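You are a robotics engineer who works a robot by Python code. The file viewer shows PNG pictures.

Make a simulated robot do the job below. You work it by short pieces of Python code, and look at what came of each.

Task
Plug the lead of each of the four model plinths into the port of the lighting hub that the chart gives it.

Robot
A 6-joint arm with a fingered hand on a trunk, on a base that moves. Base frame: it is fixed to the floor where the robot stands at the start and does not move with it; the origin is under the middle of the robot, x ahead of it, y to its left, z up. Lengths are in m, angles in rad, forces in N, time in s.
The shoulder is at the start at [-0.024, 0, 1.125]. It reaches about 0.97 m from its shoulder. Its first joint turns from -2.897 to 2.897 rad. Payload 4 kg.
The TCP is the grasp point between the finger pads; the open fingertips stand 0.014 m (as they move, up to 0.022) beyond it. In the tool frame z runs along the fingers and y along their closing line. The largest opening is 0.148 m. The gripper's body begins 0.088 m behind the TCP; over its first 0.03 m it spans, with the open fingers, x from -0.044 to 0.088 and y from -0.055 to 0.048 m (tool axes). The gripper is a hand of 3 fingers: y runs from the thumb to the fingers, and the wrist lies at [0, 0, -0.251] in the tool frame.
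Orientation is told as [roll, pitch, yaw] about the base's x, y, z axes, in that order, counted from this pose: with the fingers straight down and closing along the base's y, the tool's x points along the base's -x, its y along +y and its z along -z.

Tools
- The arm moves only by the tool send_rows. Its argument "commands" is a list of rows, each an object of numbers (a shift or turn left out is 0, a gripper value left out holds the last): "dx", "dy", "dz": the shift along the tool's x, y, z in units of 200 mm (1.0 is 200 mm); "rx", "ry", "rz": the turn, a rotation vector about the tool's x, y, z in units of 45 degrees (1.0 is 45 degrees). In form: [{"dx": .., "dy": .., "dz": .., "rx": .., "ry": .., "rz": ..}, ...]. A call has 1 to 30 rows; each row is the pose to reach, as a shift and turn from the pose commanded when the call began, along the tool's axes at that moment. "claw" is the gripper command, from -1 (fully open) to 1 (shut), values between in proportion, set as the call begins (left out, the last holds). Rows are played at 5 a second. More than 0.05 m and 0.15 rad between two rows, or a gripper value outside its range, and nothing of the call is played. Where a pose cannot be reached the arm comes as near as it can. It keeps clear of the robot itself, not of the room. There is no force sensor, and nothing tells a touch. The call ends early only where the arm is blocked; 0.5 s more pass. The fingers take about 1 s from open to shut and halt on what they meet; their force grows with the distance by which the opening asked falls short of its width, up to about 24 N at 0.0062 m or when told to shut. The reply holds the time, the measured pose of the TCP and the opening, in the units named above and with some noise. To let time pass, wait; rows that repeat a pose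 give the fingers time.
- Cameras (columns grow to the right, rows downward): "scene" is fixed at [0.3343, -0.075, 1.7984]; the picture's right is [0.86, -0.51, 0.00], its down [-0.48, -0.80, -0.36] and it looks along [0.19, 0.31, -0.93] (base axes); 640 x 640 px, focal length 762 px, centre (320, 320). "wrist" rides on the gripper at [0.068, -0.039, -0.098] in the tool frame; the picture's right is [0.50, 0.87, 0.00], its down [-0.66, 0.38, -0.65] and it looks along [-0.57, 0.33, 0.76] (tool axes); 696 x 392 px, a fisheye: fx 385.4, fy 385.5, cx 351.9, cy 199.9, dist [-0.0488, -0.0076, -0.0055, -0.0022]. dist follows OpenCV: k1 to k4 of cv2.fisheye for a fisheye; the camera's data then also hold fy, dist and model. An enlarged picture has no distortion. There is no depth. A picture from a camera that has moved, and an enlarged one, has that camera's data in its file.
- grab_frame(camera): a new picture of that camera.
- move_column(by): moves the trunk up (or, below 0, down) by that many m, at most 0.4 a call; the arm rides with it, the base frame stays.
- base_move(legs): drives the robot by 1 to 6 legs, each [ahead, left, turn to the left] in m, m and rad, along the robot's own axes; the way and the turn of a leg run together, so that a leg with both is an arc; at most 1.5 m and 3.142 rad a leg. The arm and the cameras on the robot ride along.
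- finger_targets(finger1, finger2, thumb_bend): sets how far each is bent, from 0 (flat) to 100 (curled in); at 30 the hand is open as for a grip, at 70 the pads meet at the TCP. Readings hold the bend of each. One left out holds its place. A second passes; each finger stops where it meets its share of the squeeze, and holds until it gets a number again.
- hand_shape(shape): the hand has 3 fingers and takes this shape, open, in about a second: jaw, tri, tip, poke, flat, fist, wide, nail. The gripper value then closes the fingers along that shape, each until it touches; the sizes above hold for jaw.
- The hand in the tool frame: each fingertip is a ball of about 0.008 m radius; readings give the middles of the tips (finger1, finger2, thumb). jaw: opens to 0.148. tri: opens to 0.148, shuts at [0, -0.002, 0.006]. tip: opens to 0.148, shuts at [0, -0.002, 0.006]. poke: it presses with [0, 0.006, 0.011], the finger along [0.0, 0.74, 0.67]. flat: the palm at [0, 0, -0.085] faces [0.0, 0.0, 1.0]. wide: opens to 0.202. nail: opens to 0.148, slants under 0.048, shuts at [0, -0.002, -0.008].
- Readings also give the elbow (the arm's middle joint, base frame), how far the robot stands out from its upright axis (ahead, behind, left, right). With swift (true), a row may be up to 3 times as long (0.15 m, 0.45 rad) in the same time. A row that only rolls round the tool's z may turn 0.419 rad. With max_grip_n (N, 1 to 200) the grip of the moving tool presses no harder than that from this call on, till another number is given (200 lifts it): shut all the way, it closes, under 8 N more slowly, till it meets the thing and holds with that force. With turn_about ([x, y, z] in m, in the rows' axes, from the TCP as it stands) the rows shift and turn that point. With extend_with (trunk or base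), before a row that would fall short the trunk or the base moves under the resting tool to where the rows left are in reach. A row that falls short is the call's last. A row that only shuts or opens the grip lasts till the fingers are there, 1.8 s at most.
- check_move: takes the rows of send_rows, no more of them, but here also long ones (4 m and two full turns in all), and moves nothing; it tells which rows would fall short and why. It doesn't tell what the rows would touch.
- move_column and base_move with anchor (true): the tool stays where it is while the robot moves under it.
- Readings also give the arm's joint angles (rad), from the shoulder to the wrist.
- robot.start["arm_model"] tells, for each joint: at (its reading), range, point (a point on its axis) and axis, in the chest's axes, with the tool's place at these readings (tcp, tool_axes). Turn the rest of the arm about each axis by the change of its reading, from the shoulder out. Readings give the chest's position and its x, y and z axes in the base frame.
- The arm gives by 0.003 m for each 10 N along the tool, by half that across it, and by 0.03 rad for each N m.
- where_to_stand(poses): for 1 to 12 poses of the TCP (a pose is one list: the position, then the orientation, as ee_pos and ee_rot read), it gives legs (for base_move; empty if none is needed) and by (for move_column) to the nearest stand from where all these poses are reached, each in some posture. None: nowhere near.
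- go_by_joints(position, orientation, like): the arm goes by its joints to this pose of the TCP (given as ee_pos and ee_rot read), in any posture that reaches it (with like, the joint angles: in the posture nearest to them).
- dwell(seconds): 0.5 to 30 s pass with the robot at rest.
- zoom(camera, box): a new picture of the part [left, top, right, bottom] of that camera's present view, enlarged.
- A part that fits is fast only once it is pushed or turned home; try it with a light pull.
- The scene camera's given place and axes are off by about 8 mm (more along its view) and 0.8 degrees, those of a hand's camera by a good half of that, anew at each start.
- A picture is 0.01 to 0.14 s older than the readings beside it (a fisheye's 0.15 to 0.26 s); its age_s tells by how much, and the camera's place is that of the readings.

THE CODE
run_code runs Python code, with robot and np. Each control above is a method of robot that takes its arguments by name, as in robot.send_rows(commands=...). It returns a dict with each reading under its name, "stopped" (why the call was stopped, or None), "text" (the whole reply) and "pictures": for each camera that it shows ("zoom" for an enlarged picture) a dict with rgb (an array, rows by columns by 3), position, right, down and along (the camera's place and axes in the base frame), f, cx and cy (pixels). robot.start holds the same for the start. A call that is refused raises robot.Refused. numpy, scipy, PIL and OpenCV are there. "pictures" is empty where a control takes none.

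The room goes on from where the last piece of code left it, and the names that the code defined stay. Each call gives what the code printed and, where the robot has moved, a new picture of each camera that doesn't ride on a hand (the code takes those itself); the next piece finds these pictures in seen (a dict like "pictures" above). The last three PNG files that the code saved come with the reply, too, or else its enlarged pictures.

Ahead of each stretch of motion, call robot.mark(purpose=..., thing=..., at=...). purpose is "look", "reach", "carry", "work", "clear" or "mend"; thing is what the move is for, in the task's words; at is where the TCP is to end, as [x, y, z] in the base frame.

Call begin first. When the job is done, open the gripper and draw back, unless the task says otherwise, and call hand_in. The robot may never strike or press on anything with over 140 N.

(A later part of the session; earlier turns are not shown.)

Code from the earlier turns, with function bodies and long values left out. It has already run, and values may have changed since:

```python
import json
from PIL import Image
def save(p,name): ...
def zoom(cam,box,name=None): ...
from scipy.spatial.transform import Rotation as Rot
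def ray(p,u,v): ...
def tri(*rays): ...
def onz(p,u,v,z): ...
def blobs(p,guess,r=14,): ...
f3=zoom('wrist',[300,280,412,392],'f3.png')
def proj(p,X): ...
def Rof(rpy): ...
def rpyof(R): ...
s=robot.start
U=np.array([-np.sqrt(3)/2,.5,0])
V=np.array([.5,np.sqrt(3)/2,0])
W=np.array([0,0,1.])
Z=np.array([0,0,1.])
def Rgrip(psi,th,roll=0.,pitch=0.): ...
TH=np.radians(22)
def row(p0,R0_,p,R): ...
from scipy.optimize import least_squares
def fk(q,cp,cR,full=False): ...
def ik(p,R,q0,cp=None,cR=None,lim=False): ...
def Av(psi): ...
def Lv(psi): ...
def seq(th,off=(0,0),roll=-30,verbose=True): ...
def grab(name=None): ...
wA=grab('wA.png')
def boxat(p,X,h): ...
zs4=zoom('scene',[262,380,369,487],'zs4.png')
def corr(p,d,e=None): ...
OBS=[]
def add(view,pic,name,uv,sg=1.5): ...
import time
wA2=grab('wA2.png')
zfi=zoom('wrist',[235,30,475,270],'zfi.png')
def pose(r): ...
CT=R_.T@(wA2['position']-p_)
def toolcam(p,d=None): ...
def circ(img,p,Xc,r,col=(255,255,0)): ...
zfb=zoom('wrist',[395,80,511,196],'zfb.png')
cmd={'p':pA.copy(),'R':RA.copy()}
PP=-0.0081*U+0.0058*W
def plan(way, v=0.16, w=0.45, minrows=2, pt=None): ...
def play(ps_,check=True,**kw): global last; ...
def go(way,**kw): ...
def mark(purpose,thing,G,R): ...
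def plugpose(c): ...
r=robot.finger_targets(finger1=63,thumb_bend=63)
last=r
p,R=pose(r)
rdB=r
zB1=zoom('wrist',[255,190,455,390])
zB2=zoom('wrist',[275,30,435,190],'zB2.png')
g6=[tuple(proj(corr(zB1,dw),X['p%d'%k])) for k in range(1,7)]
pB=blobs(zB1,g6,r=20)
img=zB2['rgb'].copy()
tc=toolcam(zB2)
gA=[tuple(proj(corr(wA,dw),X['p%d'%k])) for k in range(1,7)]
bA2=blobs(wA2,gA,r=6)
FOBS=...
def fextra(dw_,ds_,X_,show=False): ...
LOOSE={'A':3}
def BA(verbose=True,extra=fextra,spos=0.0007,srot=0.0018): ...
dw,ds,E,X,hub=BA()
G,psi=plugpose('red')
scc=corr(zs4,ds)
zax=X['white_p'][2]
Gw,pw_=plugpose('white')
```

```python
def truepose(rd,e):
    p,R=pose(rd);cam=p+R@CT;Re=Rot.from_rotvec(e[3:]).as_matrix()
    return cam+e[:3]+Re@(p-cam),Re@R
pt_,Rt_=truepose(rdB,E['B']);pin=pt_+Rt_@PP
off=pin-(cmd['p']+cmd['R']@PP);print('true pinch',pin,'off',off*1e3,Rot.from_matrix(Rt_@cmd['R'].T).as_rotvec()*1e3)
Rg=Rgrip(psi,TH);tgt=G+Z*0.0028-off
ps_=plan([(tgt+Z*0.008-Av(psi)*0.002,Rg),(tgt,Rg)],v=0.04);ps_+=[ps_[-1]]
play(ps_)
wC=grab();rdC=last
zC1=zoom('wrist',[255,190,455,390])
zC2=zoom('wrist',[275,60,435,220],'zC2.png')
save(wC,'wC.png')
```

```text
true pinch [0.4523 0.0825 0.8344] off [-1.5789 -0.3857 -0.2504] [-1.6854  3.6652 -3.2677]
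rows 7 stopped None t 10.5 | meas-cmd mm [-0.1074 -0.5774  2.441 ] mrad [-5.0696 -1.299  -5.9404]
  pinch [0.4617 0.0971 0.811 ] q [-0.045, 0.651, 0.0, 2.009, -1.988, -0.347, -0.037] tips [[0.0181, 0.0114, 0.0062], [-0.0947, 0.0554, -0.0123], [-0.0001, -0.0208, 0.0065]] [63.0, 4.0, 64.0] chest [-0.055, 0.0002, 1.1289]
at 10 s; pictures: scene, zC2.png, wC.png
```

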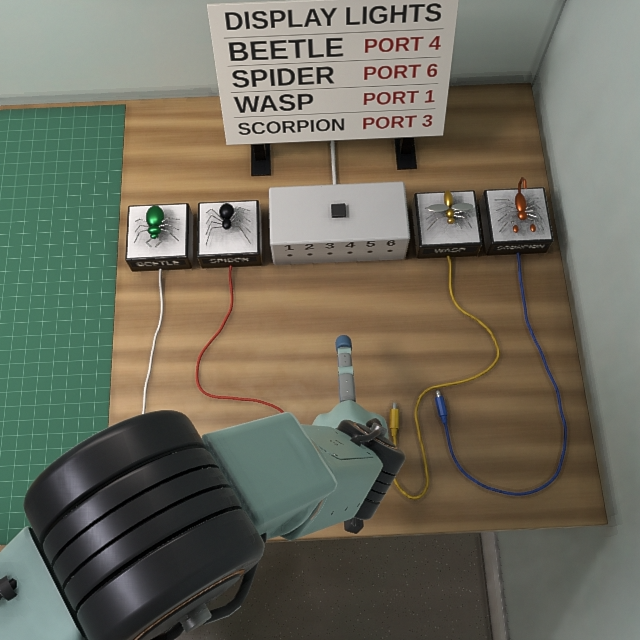

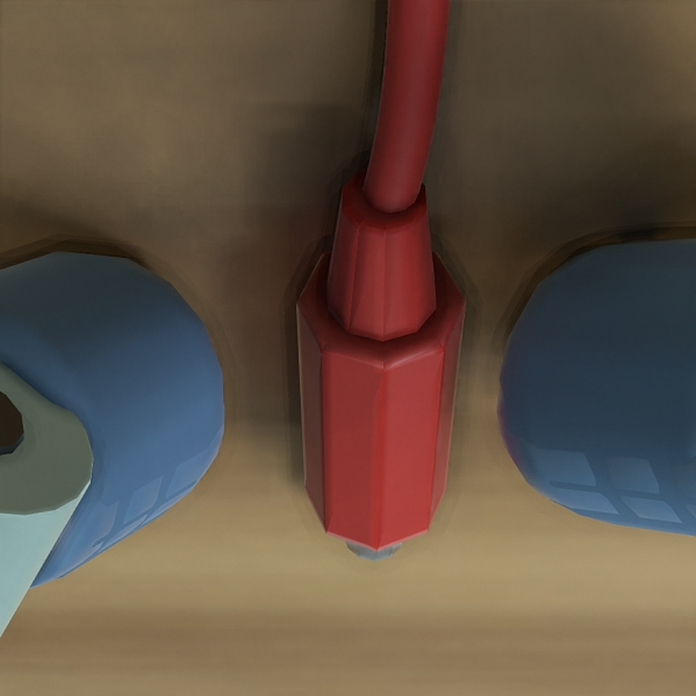

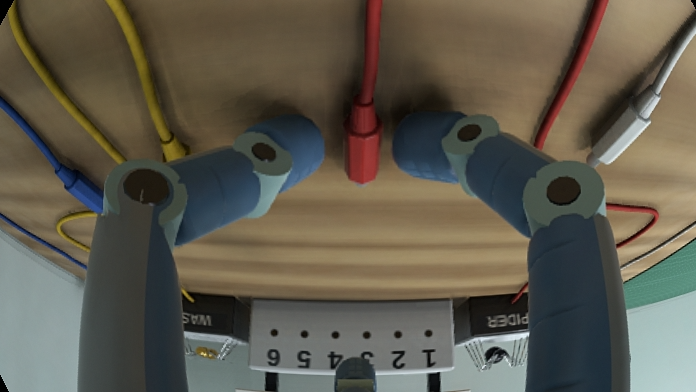

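```python
def portblobs(pic,ks=range(1,7),r=20,e=None):
    c=corr(pic,dw,e);g=[tuple(proj(c,X['p%d'%k])) for k in ks]
    b=blobs(pic,g,r=int(r*1.3));b=blobs(pic,b[:,:2],r=r);return b,np.array(g)
pC,g=portblobs(zC1);print(np.c_[pC,g])
for k in range(6): add('C',zC1,'p%d'%(k+1),pC[k],.5)
add('C',zC2,'red_t',(384,199));add('C',zC2,'red_p',(375,527),2.5)
LOOSE['C']=1.5
dw,ds,E,X,hub=BA()
G,psi=plugpose('red')
pt_,Rt_=truepose(rdC,E['C']);q=pt_+Rt_@PP-G;print('pinch rel plug (fwd,left,up)',q@Av(psi),q@Lv(psi),q[2])
RED='plug of the spider plinth (red lead)'
tgt=cmd['p']+cmd['R']@PP+Z*0.0013+Lv(psi)*0.0012
mark('reach',RED,tgt,cmd['R'])
go([(tgt,cmd['R'])],minrows=1)
r=robot.finger_targets(finger1=68.5,thumb_bend=68.5);last=r
p,R=pose(r);print(r['t'],(p-cmd['p'])*1e3,Rot.from_matrix(R@cmd['R'].T).as_rotvec()*1e3,r['fingertips'],r['bend'],r['width'])
zD2=zoom('wrist',[275,60,435,220],'zD2.png');rdD=last
```

```text
[[586.1399 466.8212 460.7145 587.1865 462.2845]
 [485.5375 466.343  452.4385 486.9464 461.4775]
 [385.0409 465.8079 455.4489 386.917  460.6723]
 [284.9291 465.385  457.7784 287.0976 459.8688]
 [185.0071 464.8673 455.4597 187.4876 459.0669]
 [ 85.1095 464.4167 450.0684  88.0862 458.2667]]
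cost 30.050722271946313 n 125
dw [-0.0018 -0.0005  0.0079 -0.0027 -0.004  -0.0029] [0.0005 0.0005 0.0014 0.0027 0.0027 0.002 ]
ds [-0.0015  0.0039 -0.0015 -0.0083 -0.0111 -0.0004]
hub [0.5214 0.3492 0.8337 1.0842 0.0281] 62.11853932260542 0.028101094360928145 [0.0011 0.0017 0.0011 0.0038 0.0001]
0 [-0.0741 -0.0033  0.0382 -0.8637 -0.3328  0.2899]
A [-0.3659  1.2299 -0.3398 -2.091  -2.3205 -2.8562]
A2 [-0.1604  0.3874  0.0832  1.3669 -0.542   0.2526]
B [ 0.5957 -0.7435  0.2739 -0.4091 -0.069   0.3527]
C [-0.5799  0.6082 -0.7576  0.2772  2.3212 -1.3649]
blue_p [0.5973 0.0828 0.8057]
blue_t [0.5821 0.0428 0.8059]
chL [0.5168 0.5134 0.8984]
chR [0.7841 0.3735 0.8962]
red_p [0.4713 0.1178 0.806 ]
red_t [0.4514 0.0804 0.8057]
white_p [0.3855 0.1444 0.8057]
white_t [0.3612 0.109  0.8059]
yel_p [0.5382 0.0981 0.8058]
yel_t [0.5149 0.0625 0.8059]
pinch rel plug (fwd,left,up) 0.000748852717904585 -0.0004249354775336463 0.004310567578846847
rows 1 stopped None t 11.2 | meas-cmd mm [ 1.1511 -0.6427  1.441 ] mrad [-2.2854  1.4523 -4.6447]
  pinch [0.4619 0.0976 0.8113] q [-0.047, 0.651, 0.0, 2.011, -1.981, -0.347, -0.042] tips [[0.0181, 0.0114, 0.0062], [-0.0947, 0.0554, -0.0123], [0.0004, -0.0237, 0.0046]] [63.0, 4.0, 61.0] chest [-0.0548, 0.0007, 1.1288]
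12.5 [0.1511 0.5573 0.941 ] [-1.1466  3.2601 -0.9985] [[0.008, 0.0008, 0.0038], [-0.0947, 0.0554, -0.0123], [0.0007, -0.0176, 0.0062]] [71.0, 4.0, 64.0] 0.0056
at 13 s; pictures: scene, zD2.png
```

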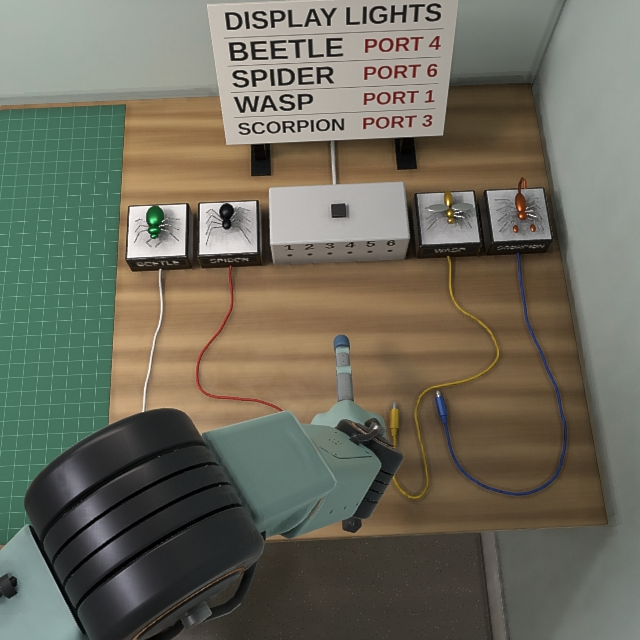

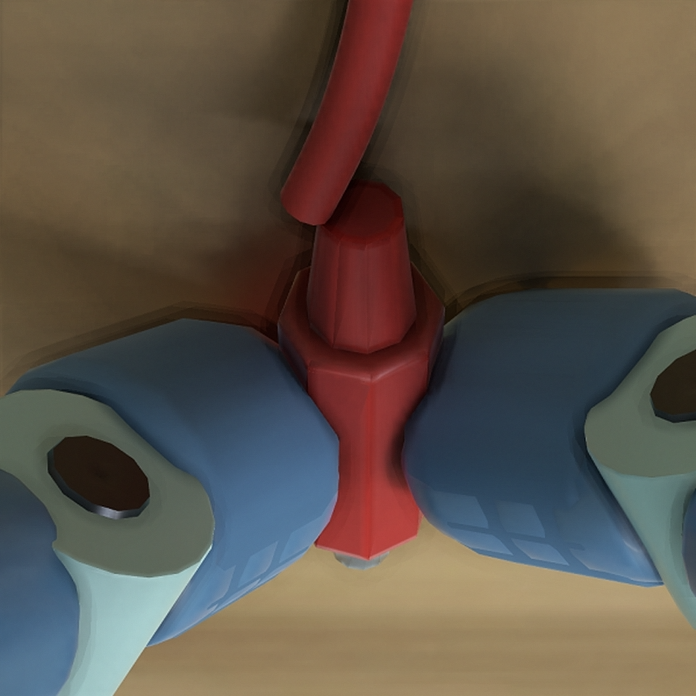

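```python
time.sleep(1.0)
wD=grab('wD.png');zD3=zoom('wrist',[275,60,435,220],'zD3.png')
print(robot.check_move(commands=[dict(dx=0.0)])['text'])
```

```text
every row is in reach
fingertips at the last pose, as now bent (base frame): [[0.458, 0.1, 0.812], [0.509, 0.189, 0.87], [0.475, 0.089, 0.809]]
at 13 s; pictures: scene, wD.png, zD3.png
```

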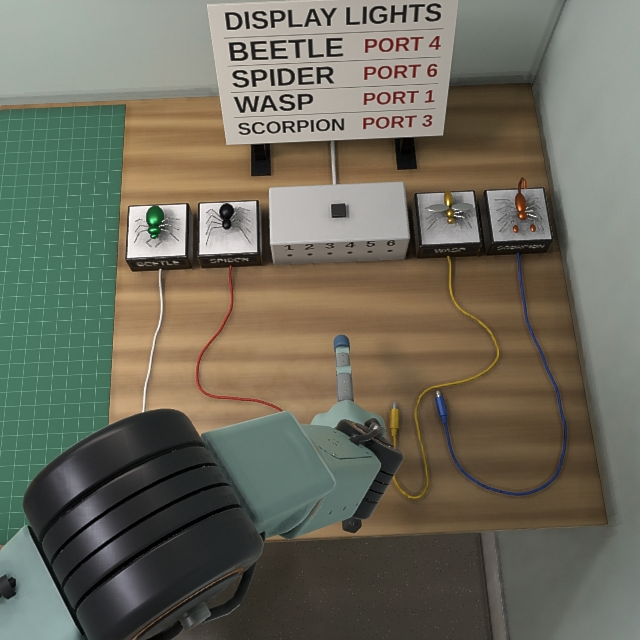

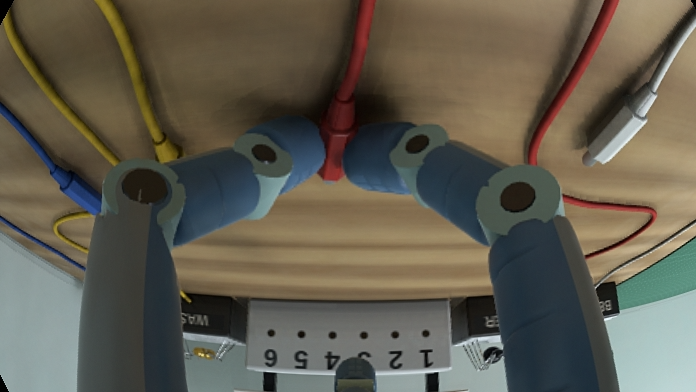

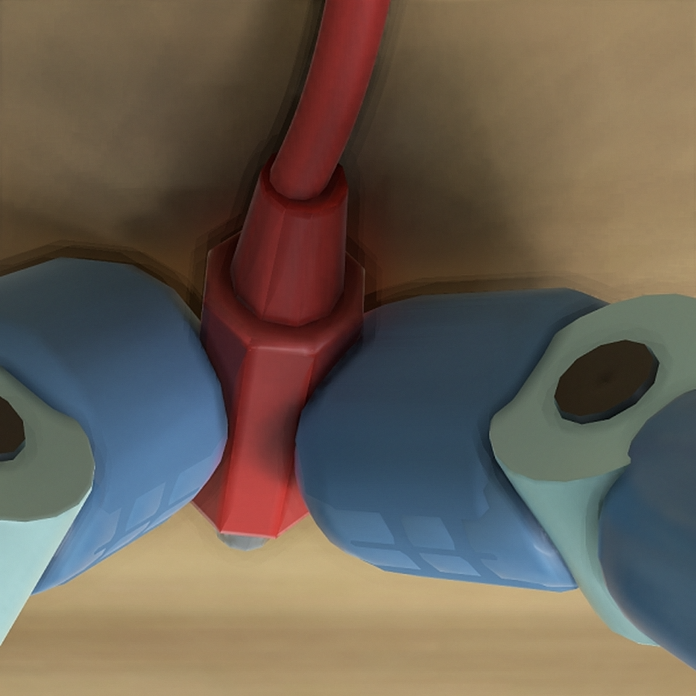

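```python
import re
def tipsnow(n=10):
    acc=[]
    for i in range(n):
        d=np.ones(3)*((i+.5)/n-.5)*0.001
        t=robot.check_move(commands=[row(cmd['p'],cmd['R'],cmd['p']+d,cmd['R'])])['text']
        acc.append(np.array(json.loads(t.split('(base frame): ')[1].split('\n')[0]))-d)
    T=np.mean(acc,0);return (T-cmd['p'])@cmd['R']
T=tipsnow();print(T, T@np.c_[U,V,W])
zD4=zoom('wrist',[280,85,396,201],'zD4.png')
img=zD4['rgb'].copy();tc=toolcam(zD4)
for t in (T[0],T[2]): circ(img,tc,np.array(t),0.008)
Image.fromarray(img).save('ov.png')
```

```text
[[ 0.0081 -0.0009  0.004 ]
 [-0.0949  0.055  -0.0119]
 [ 0.0001 -0.0199  0.006 ]] [[-0.0075  0.0033  0.004 ]
 [ 0.1097  0.0002 -0.0119]
 [-0.0101 -0.0172  0.006 ]]
at 13 s; pictures: scene, zD4.png, ov.png
```

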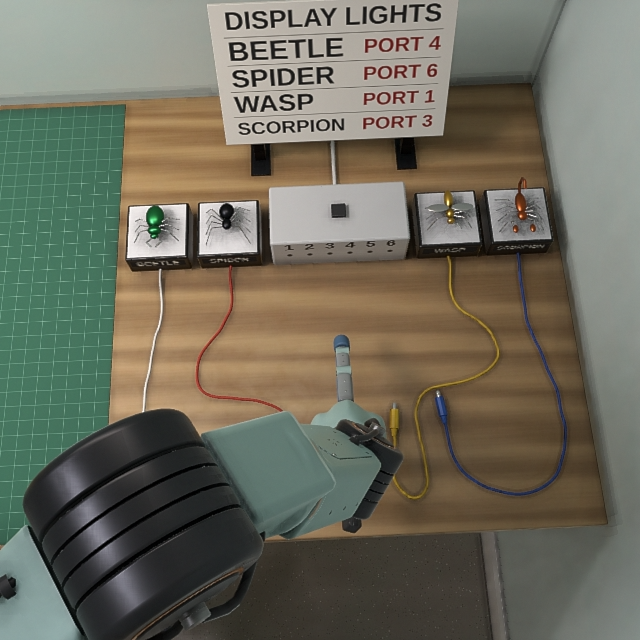

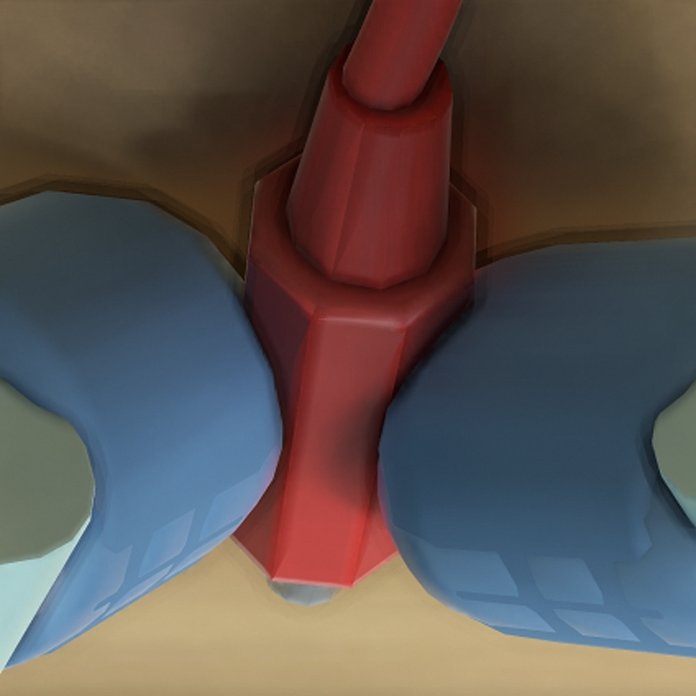

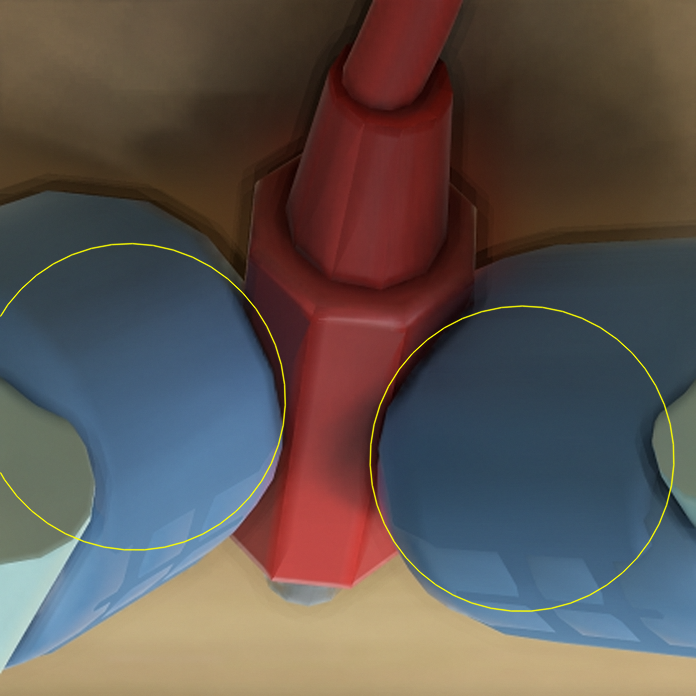

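```python
# hand-aligned frame: origin PP, axes (fwd,left,up) for tilt TH
def HF(th=None):
    th=TH if th is None else th
    a=np.cos(th)*U+np.sin(th)*W; d=np.cos(th)*W-np.sin(th)*U
    return np.c_[a,V,-d]
def plugframe(x):
    # x: pos(3) in hand-aligned frame, yaw, pitch(up+), roll ; returns origin and axes in tool frame
    R=Rot.from_euler('ZYX',[x[3],-x[4],-x[5]]).as_matrix();H=HF()
    return PP+H@x[:3],H@R
DIM=dict(R=0.0062,f=0.017,b=-0.0085,t=-0.0192,p=0.0234)
def ppoint(x,kind,k=0,D=DIM):
    o,R=plugframe(x)
    if kind in 'fb':
        a=k*np.pi/4;return o+R@np.array([D[kind],D['R']*np.sin(a),D['R']*np.cos(a)])
    return o+R@np.array([D[kind],0,0])
def fitplug(pic,pts,x0=np.zeros(6),D=DIM,prior=None):
    tc=toolcam(pic)
    def f(x):
        r=np.ravel([proj(tc,ppoint(x,kd,k,D))-uv for kd,k,uv in pts])
        return r if prior is None else np.r_[r,prior(x)]
    so=least_squares(f,x0,x_scale=[.001]*3+[.02]*3);sd=np.sqrt(np.diag(np.linalg.inv(so.jac.T@so.jac)))*1.5
    print('pos mm',so.x[:3]*1e3,'ypr deg',np.degrees(so.x[3:]),'rms',np.sqrt(np.mean(so.fun**2)).round(2),'sd',sd[:3]*1e3,np.degrees(sd[3:]))
    return so.x
ptsC=[('b',0,(384,367)),('b',-1,(322,352)),('b',1,(443,352)),('b',-2,(298,305)),('b',2,(466,300)),('f',0,(378,549)),('f',-1,(328,532)),('f',1,(429,531)),('f',-2,(305,484)),('f',2,(447,482)),('t',0,(384,199)),('p',0,(375,527))]
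tc=toolcam(zC2)
pt_,Rt_=truepose(rdC,E['C']);Gc=HF().T@(Rt_.T@(G-pt_)-PP);print('G in hand frame from BA',Gc*1e3)
def f(y):
    D=dict(DIM,R=y[6],f=y[7],b=y[8]);return np.r_[np.ravel([proj(tc,ppoint(y[:6],kd,k,D))-uv for kd,k,uv in ptsC]),(y[:3]-Gc)/0.0003,y[4]/0.005]
so=least_squares(f,np.r_[Gc,0,0,0,0.0062,0.017,-0.0085],x_scale=[.001]*3+[.02]*3+[.001]*3);print(so.x*1e3,so.fun.round(1))
DIM.update(R=so.x[6],f=so.x[7],b=so.x[8])
xC=fitplug(zC2,ptsC,so.x[:6])
ptsD=[('b',0,(316,320)),('b',1,(405,327)),('f',0,(273,581)),('f',1,(351,586)),('f',-1,(230,538)),('f',2,(397,551)),('b',-2,(255,183)),('b',3,(476,205)),('t',0,(390,78))]
xD=fitplug(zD4,ptsD,xC+np.array([0,-.007,0,0,0,-.4]))
o,R=plugframe(xD)
for t in (T[0],T[2]): q=(t-o)@R;print('tip in plug frame',q*1e3,np.hypot(q[1],q[2])*1e3)
```

```text
G in hand frame from BA [-0.7317  0.4252 -4.3135]
[-0.7885  2.0149 -4.425   5.8223 -0.9978 16.4519  6.0213 16.348  -8.5771] [-0.3  4.4  0.  -0.3  0.9 -2.5 -1.4 -1.7 -0.   0.3  0.2 -1.5 -1.  -1.9 -0.7 -2.7  0.8  3.2 -0.1  2.7  0.  -0.1  0.2  0.4 -0.2  5.3 -0.4 -0.2]
pos mm [-0.711   2.0284 -4.4799] ypr deg [ 0.3344 -0.0353  0.8791] rms 1.63 sd [0.5951 0.0417 0.4156] [0.1335 0.2776 0.4452]
pos mm [-1.546  -6.1261 -4.9101] ypr deg [ -8.4948   2.2838 -22.9985] rms 4.24 sd [0.4397 0.0388 0.3125] [0.1231 0.2631 0.3652]
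tip in plug frame [ 0.3201 11.3992  2.5006] 11.670250820949095
tip in plug frame [ 1.6132 -8.5925  7.8858] 11.662613064092868
at 13 s; pictures: none, as the robot has not moved
```

```python
G0=cmd['p']+cmd['R']@PP
mark('carry',RED,G0+Z*0.018,cmd['R'])
ps_=plan([(G0+Z*0.018,cmd['R'])],v=0.03);ps_+=[ps_[-1]]*2
play(ps_);time.sleep(0.5)
wE=grab('wE.png');zE=zoom('wrist',[280,85,396,201],'zE.png');rdE=last
```

```text
rows 7 stopped None t 14.3 | meas-cmd mm [-0.4489 -1.0427  0.041 ] mrad [-0.6428  2.3948 -4.9982]
  pinch [0.4602 0.0972 0.8279] q [-0.045, 0.607, 0.0, 2.025, -2.059, -0.365, 0.042] tips [[0.0106, 0.0016, 0.0056], [-0.0947, 0.0554, -0.0123], [0.0003, -0.0146, 0.007]] [70.0, 4.0, 68.0] chest [-0.0546, 0.0006, 1.1288]
at 14 s; pictures: scene, wE.png, zE.png
```

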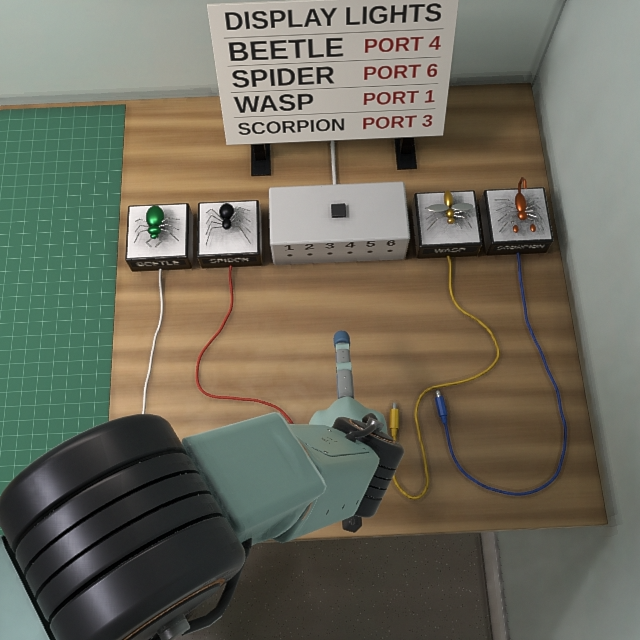

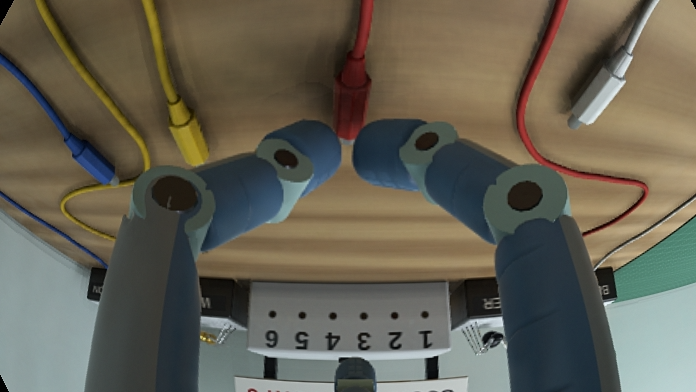

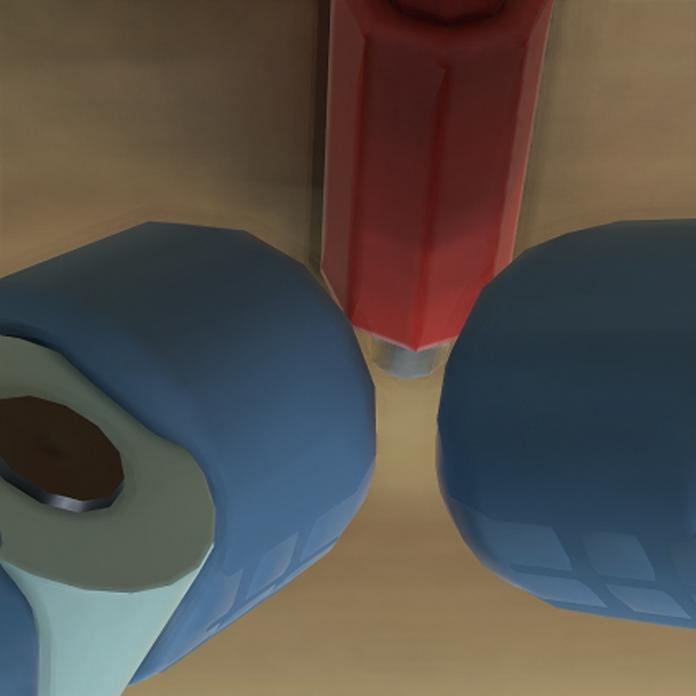

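```python
zE1=zoom('wrist',[255,190,455,390],'zE1.png');zE2=zoom('wrist',[275,20,435,180],'zE2.png')
pE,g=portblobs(zE1);print(np.c_[pE,g])
def onface(c,u,v):
    o,d=ray(c,u,v);A=Av(hub[3]);q=o+d*((hub[:3]-o)@A)/(d@A)-hub[:3];return np.array([-q@Lv(hub[3]),q[2]])
cB=corr(zB1,dw,E['B']);g_=zB1['rgb'].astype(float).mean(2)
print(np.round(g_[270:292,300:380].mean(1)),np.round(g_[492:520,150:170].mean(1)))
for v in (277,280,283,502,506): print(v,onface(cB,340,v)*1e3, hub[2]+onface(cB,340,v)[1])
print(tipsnow()@np.c_[U,V,W]*1e3)
Image.fromarray(zB1['rgb'][250:530,40:320]).resize((840,840),Image.BICUBIC).save('ov.png')
```

```text
[[571.0634 400.1425 434.9257 568.2311 401.6947]
 [473.0438 400.1395 431.2895 469.7752 401.5912]
 [375.1808 400.0766 431.3315 371.4734 401.4877]
 [277.4654 400.0578 427.7533 273.3255 401.3845]
 [180.0088 400.05   430.0462 175.3311 401.2814]
 [ 82.637  399.9912 417.8154  77.4898 401.1784]]
[83. 81. 77. 76. 71. 65. 49. 26. 25. 32. 31. 23. 22. 22. 24. 31. 44. 58. 69. 71. 74. 77.] [ 88.  87.  86.  87.  87.  86.  83.  97. 104. 105. 111. 118. 125. 128. 139. 145. 126. 135. 146. 151. 154. 156. 155. 160. 167. 166. 165. 165.]
277 [ 66.6628 -33.6898] 0.8000064885065123
280 [ 66.6621 -32.73  ] 0.8009663103165141
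283 [ 66.6614 -31.7725] 0.8019238662033761
502 [66.6152 32.5077] 0.8662040243278257
506 [66.6144 33.5871] 0.8672833856788978
[[ -7.7463   6.8606   5.023 ]
 [109.6473   0.278  -11.9355]
 [ -7.0847 -12.0267   7.0159]]
at 14 s; pictures: scene, zE1.png, zE2.png, ov.png
```

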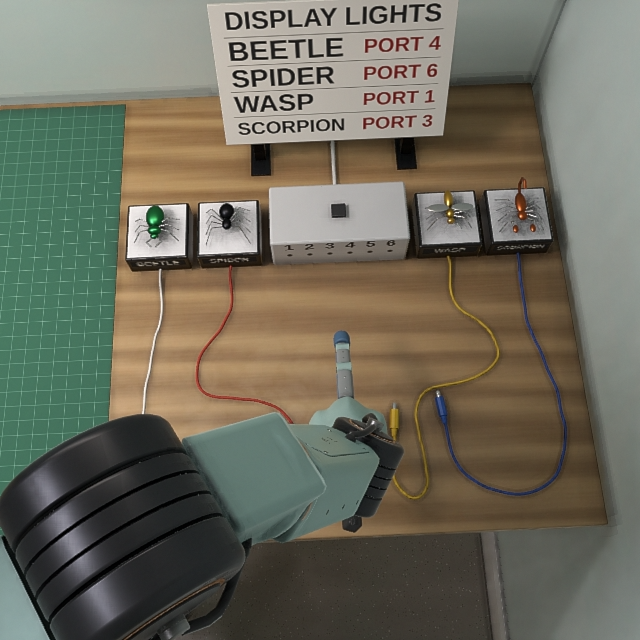

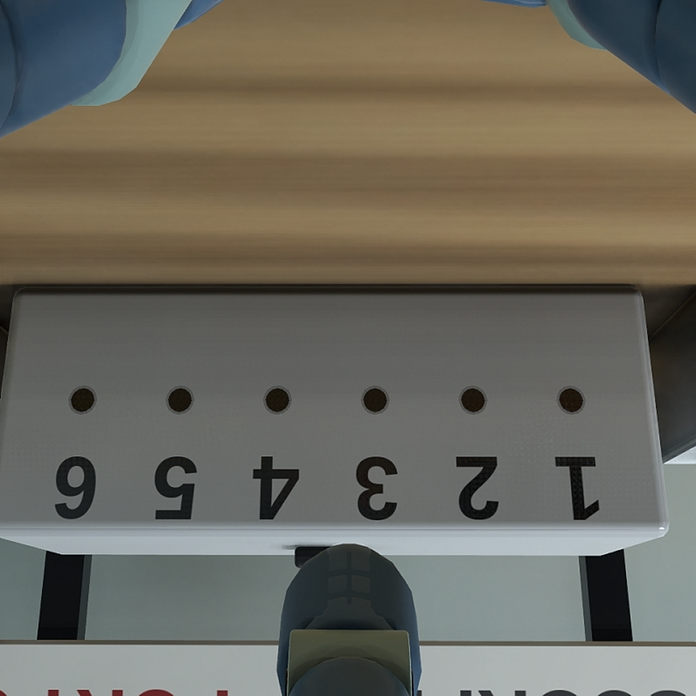

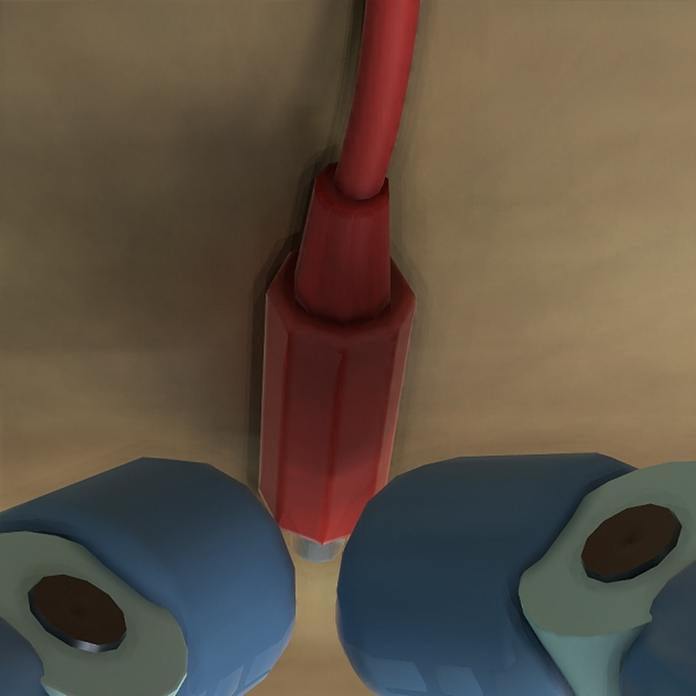

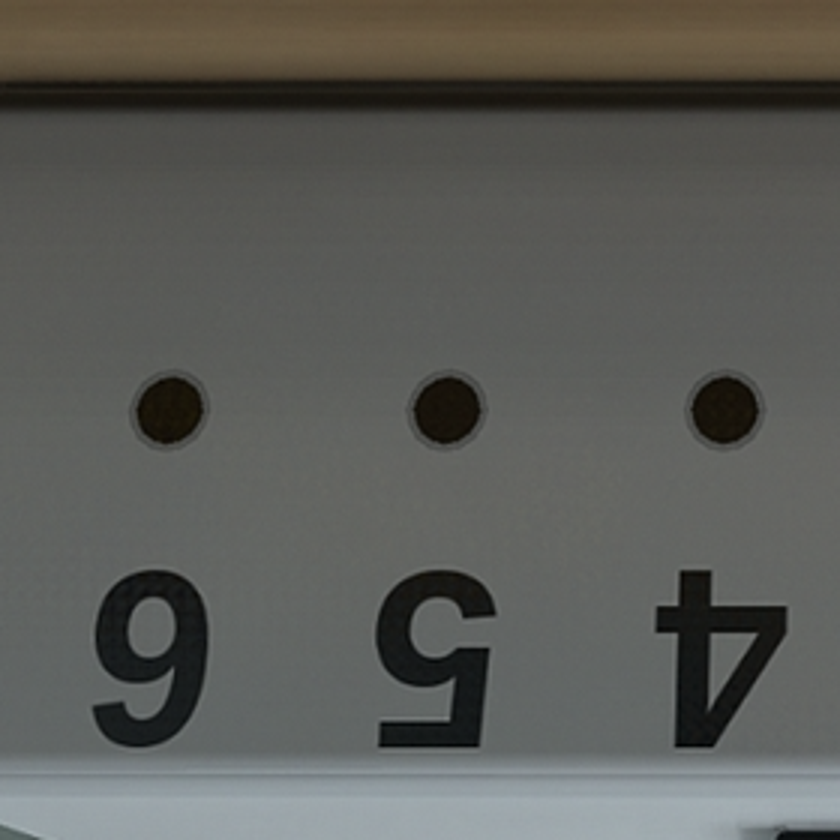

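```python
for k in range(6): add('E',zE1,'p%d'%(k+1),pE[k],.5)
dw,ds,E,X,hub=BA(verbose=False);print(dw,hub,E['E']*1e3)
ptsE=[('b',0,(345,350)),('b',-1,(288,332)),('b',1,(399,337)),('b',-2,(267,292)),('b',2,(415,296)),('f',0,(324,543)),('f',-1,(279,528)),('f',-2,(259,490)),('t',0,(353,187)),('p',0,(317,538))]
xE=fitplug(zE2,ptsE,np.array([0,0,-.022,0,0,0]))
pt_,Rt_=truepose(rdE,E['E']);o,R=plugframe(xE);Gn=pt_+Rt_@o;an=Rt_@R[:,0]
print(Gn,an,np.degrees(np.arctan2(an[1],an[0])),'moved fwd,left',(Gn-G)@Av(psi),(Gn-G)@Lv(psi))
```

```text
[-0.0019 -0.0006  0.0078 -0.003  -0.0035 -0.003 ] [0.5214 0.3502 0.8335 1.0849 0.0281] [ 0.0269 -0.8548  0.2517  0.3413  0.031  -1.1315]
pos mm [ -1.257   -1.459  -22.5143] ypr deg [-4.2598  1.0667  1.8767] rms 0.89 sd [0.6796 0.0493 0.6005] [0.1752 0.4056 0.6131]
[0.461  0.0945 0.8057] [0.5405 0.8412 0.0171] 57.27531656376086 moved fwd,left -0.0020261307839832708 -0.0018487328116080992
at 14 s; pictures: none, as the robot has not moved
```

```python
G=Gn.copy();G[2]=0.8058;psi=np.arctan2(an[1],an[0]);Rg=Rgrip(psi,TH)
mark('mend',RED,G+Z*0.003,Rg)
go([(G+Z*0.032,Rg)],v=0.05)
r=robot.hand_shape(shape='nail');print(r['fingertips'],r['bend'],r['width'])
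ps_=plan([(G+Z*0.022,Rg)],v=0.012)
play(ps_+[ps_[-1]],claw=float(1-2*0.026/0.148));print(last['width'],last['shape'])
time.sleep(0.5)
wF=grab('wF.png');zF=zoom('wrist',[255,50,455,250],'zF.png');rdF=last
```

```text
rows 2 stopped None t 15.0 | meas-cmd mm [-0.6844 -0.4945  0.688 ] mrad [1.681  2.3465 3.1596]
  pinch [0.4603 0.094  0.8385] q [-0.044, 0.576, 0.0, 2.047, -2.044, -0.346, 0.098] tips [[0.0106, 0.0016, 0.0056], [-0.0947, 0.0554, -0.0123], [0.0003, -0.0146, 0.007]] [70.0, 4.0, 68.0] chest [-0.0547, 0.0006, 1.1288]
[[0.0694, 0.0394, 0.0058], [-0.0723, 0.0411, 0.0051], [0.0003, -0.0811, 0.0062]] [31.0, 29.0, 32.0] 0.1404
rows 7 stopped None t 19.5 | meas-cmd mm [-0.3844  0.2055 -0.112 ] mrad [-0.8883  3.3397  3.5114]
  pinch [0.4606 0.0947 0.8277] q [-0.045, 0.602, 0.0, 2.039, -1.998, -0.337, 0.051] tips [[0.0183, 0.0101, -0.0074], [-0.0179, 0.0112, -0.0084], [0.0001, -0.0211, -0.0086]] [68.0, 68.0, 56.0] chest [-0.0546, 0.0006, 1.1288]
0.0254 nail
at 20 s; pictures: scene, wF.png, zF.png
```

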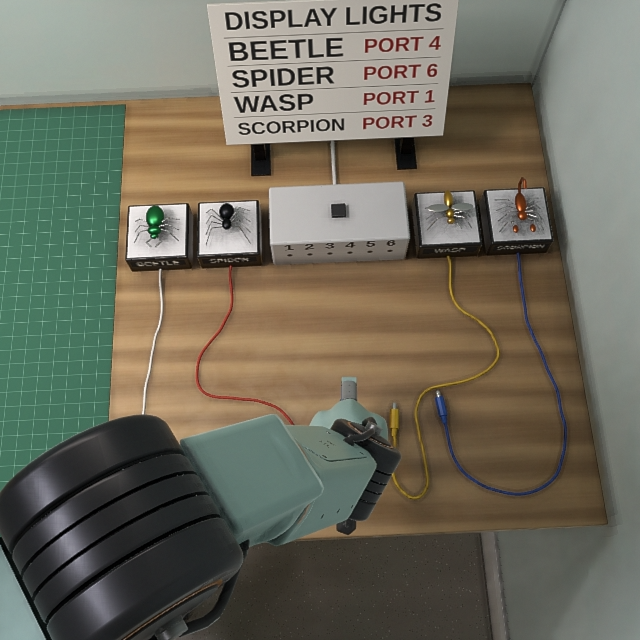

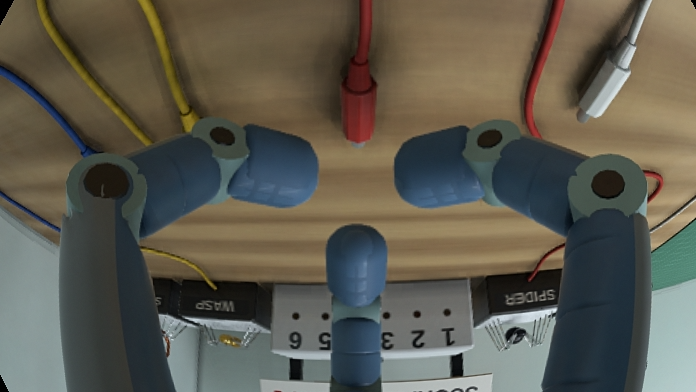

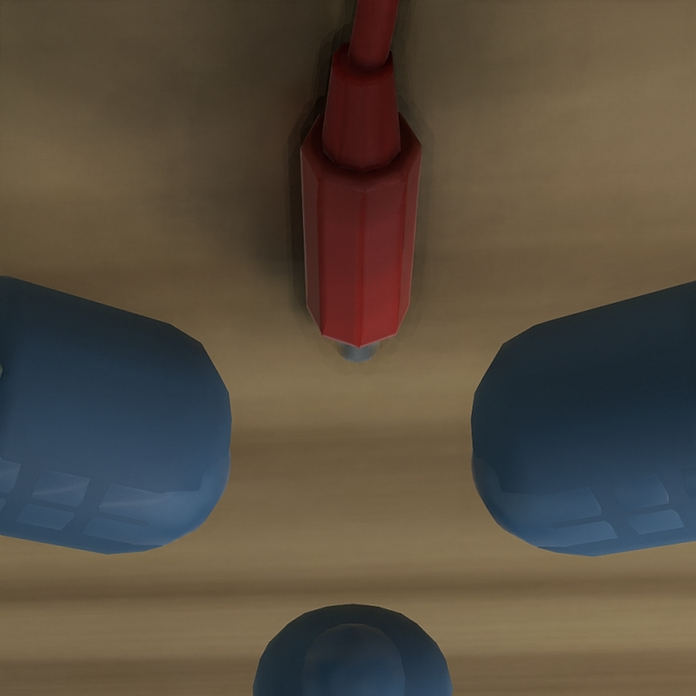

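```python
zF2=zoom('wrist',[298,205,414,321],'zF2.png')
zF3=zoom('wrist',[205,105,321,221],'zF3.png')
tc=toolcam(wF)
for nm,uv,rd in [('th mid',(107,181),np.array([0,-1.,0])),('th dist',(222,136),np.array([0,-1.,0])),('f1 mid',(608,184),np.array([.866,.5,0])),('f1 dist',(489,138),np.array([.866,.5,0]))]:
    n=np.cross(Z,rd);n*=np.sign(n@CT);o,d=ray(tc,*uv);Xp=o+d*(0.0105-o@n)/(d@n);print(nm,Xp@rd,Xp[2])
img=zF2['rgb'].copy();circ(img,toolcam(zF2),np.array(last['fingertips'][1]),0.008)
img3=zF3['rgb'].copy();circ(img3,toolcam(zF3),np.array(last['fingertips'][2]),0.008)
Image.fromarray(np.clip(np.hstack([img,img3])*1.5,0,255).astype(np.uint8)).save('ov.png')
```

```text
th mid 0.0593383649354082 -0.04520679645293016
th dist 0.04255981133985414 -0.018099465771357376
f1 mid 0.05919197971399495 -0.04592415361468091
f1 dist 0.04163595478029524 -0.018166706031424146
at 20 s; pictures: zF2.png, zF3.png, ov.png
```

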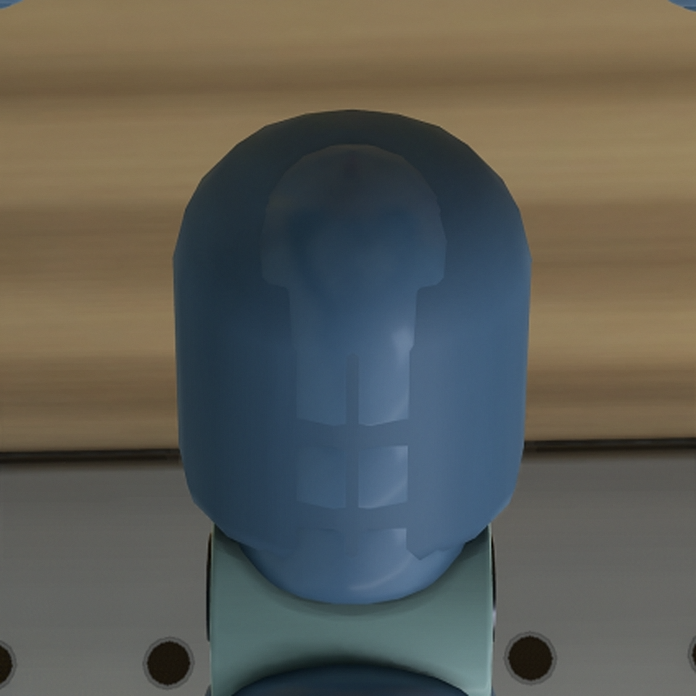

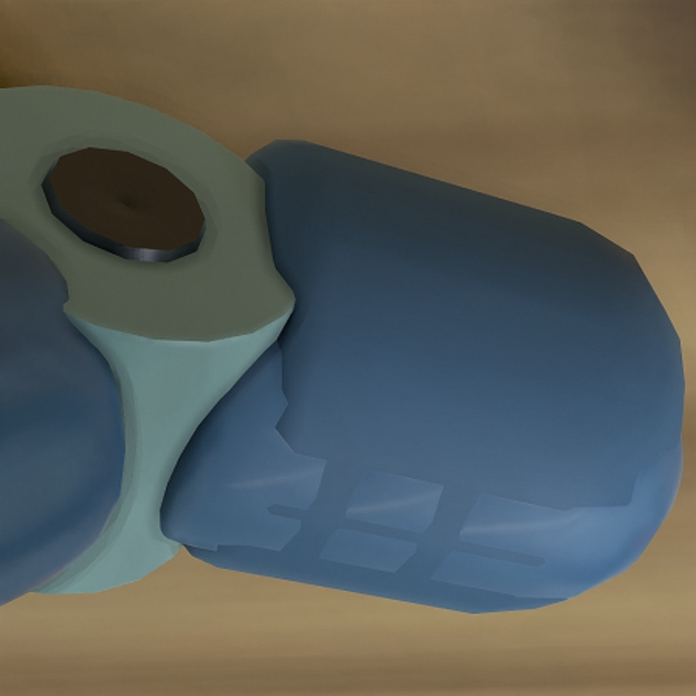

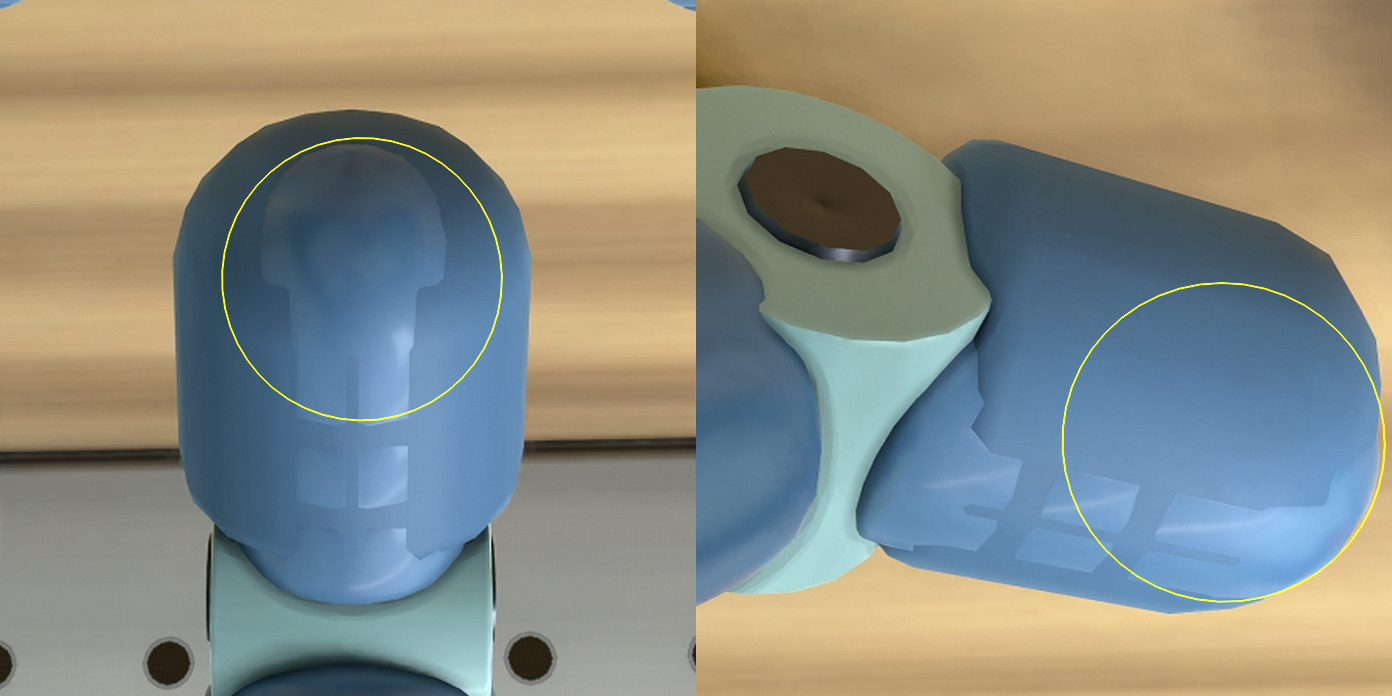

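```python
r=robot.finger_targets(finger2=0);last=r;print(r['t'],r['fingertips'],r['bend'],r['width'],r['shape'])
time.sleep(1.0)
print(tipsnow(5)@np.c_[U,V,W]*1e3)
wF2=grab('wF2.png')
```

```text
20.8 [[0.0183, 0.0101, -0.0074], [-0.0578, 0.0335, -0.0009], [0.0001, -0.0211, -0.0086]] [68.0, 38.0, 57.0] 0.0216 fingers
[[-10.6318  17.7651  -7.9496]
 [ 67.2114   0.4711  -0.8738]
 [-10.6268 -18.1292  -7.9476]]
at 21 s; pictures: scene, wF2.png
```

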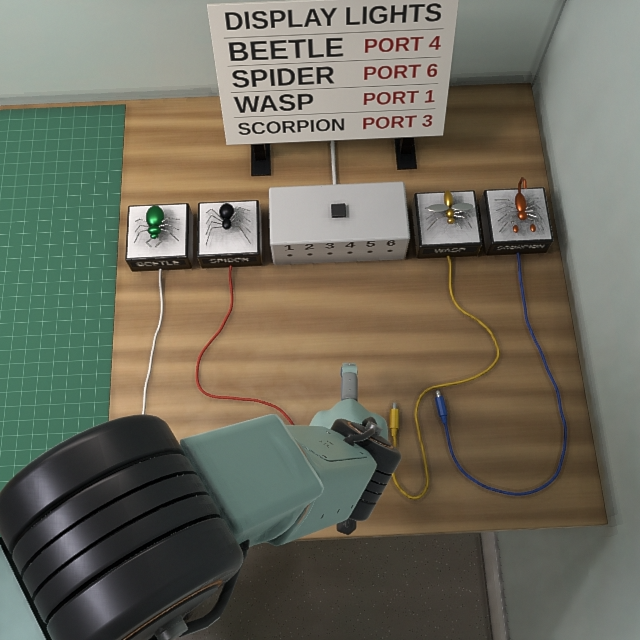

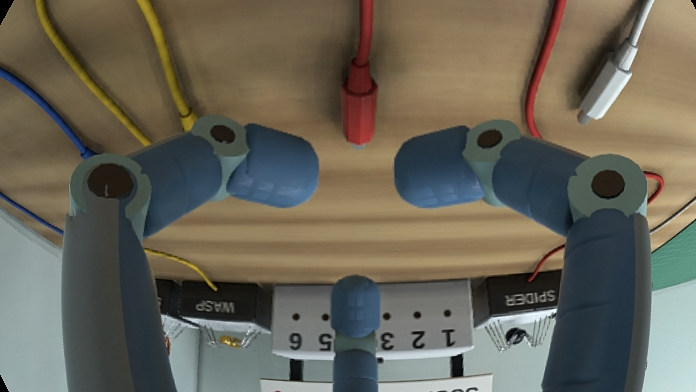

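```python
r=robot.finger_targets(finger2=0);last=r;print(r['t'],r['fingertips'],r['bend'],r['width'],r['shape'])
time.sleep(1.0)
print(tipsnow(5)@np.c_[U,V,W]*1e3)
wF2=grab('wF2.png')
```

```text
22.1 [[0.0183, 0.0101, -0.0074], [-0.0829, 0.0476, -0.0052], [0.0001, -0.0211, -0.0086]] [68.0, 18.0, 53.0] 0.0216 fingers
[[-10.6318  17.7651  -7.9496]
 [ 95.7472   0.106   -4.8755]
 [-10.6268 -18.1292  -7.9476]]
at 22 s; pictures: scene, wF2.png
```

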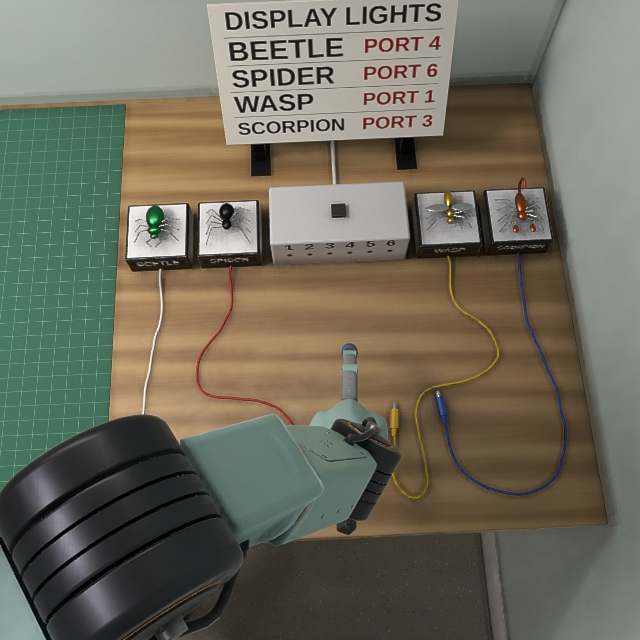

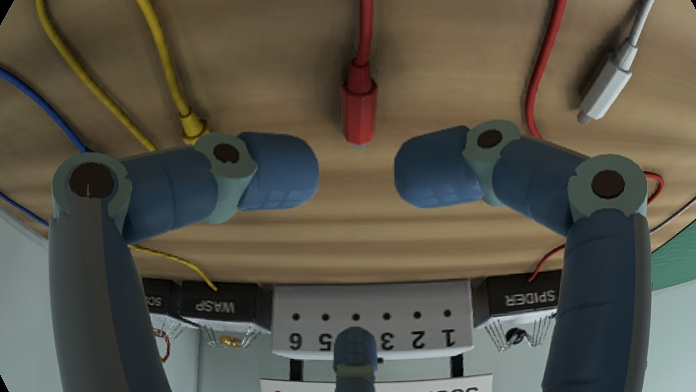

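```python
PPold=PP.copy();PP=-0.008*U-0.008*W
tgt=G+Z*0.0035
mark('mend',RED,tgt,Rg)
ps_=plan([(tgt+Z*0.009-Av(psi)*0.001,Rg),(tgt,Rg)],v=0.04);ps_+=[ps_[-1]]
play(ps_);time.sleep(0.5)
wG=grab('wG.png');zG=zoom('wrist',[275,90,435,250],'zG.png');rdG=last
print(tipsnow(5)@np.c_[U,V,W]*1e3)
```

```text
rows 7 stopped None t 23.7 | meas-cmd mm [ 1.071   0.3345 -0.4794] mrad [-1.3149  2.0287  5.1884]
  pinch [0.4621 0.0948 0.8088] q [-0.054, 0.682, 0.0, 2.011, -1.85, -0.314, -0.098] tips [[0.0183, 0.0101, -0.0074], [-0.0963, 0.056, -0.0136], [-0.0006, -0.0194, -0.0096]] [68.0, 3.0, 52.0] chest [-0.0546, 0.0006, 1.1288]
[[-10.6847  17.6801  -7.8983]
 [111.0903   0.6078 -12.8405]
 [-10.1631 -17.2168  -8.9818]]
at 24 s; pictures: scene, wG.png, zG.png
```

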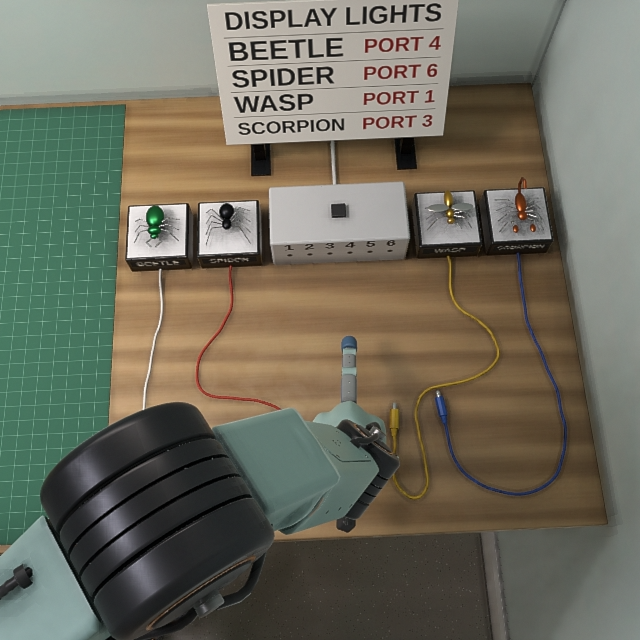

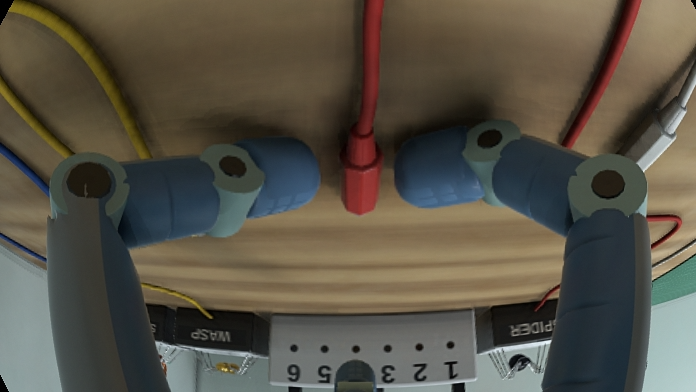

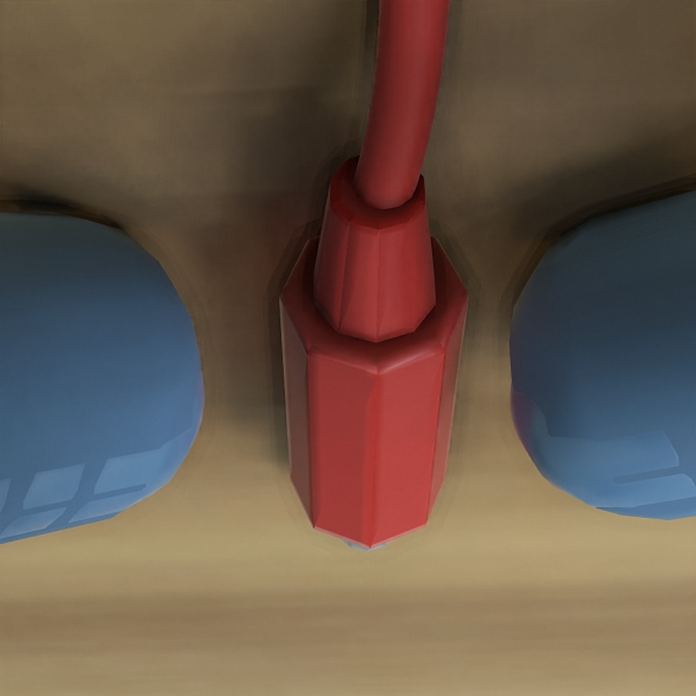

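```python
ptsG=[('b',0,(379,374)),('b',-1,(309,353)),('b',1,(444,352)),('b',-2,(280,301)),('b',2,(468,295)),('f',0,(371,548)),('f',-1,(314,527)),('f',1,(426,525)),('f',-2,(290,476)),('f',2,(445,478)),('t',0,(378,193))]
xG=fitplug(zG,ptsG,np.array([0,0,-.003,0,0,0]))
T=tipsnow();o,R=plugframe(np.r_[xG[:5],0])
for t in (T[0],T[2]): q=(t-o)@R;print('tip in plug frame',q*1e3,np.hypot(q[1],q[2])*1e3)
```

```text
pos mm [ 1.2884  1.2147 -4.3101] ypr deg [-0.0868  0.6986  1.24  ] rms 1.25 sd [0.541  0.0381 0.3146] [0.1347 0.2504 0.4034]
tip in plug frame [-3.6952 16.5979  3.2554] 16.914142274352837
tip in plug frame [ -3.4416 -18.4669   4.4524] 18.996087454304732
at 24 s; pictures: scene
```

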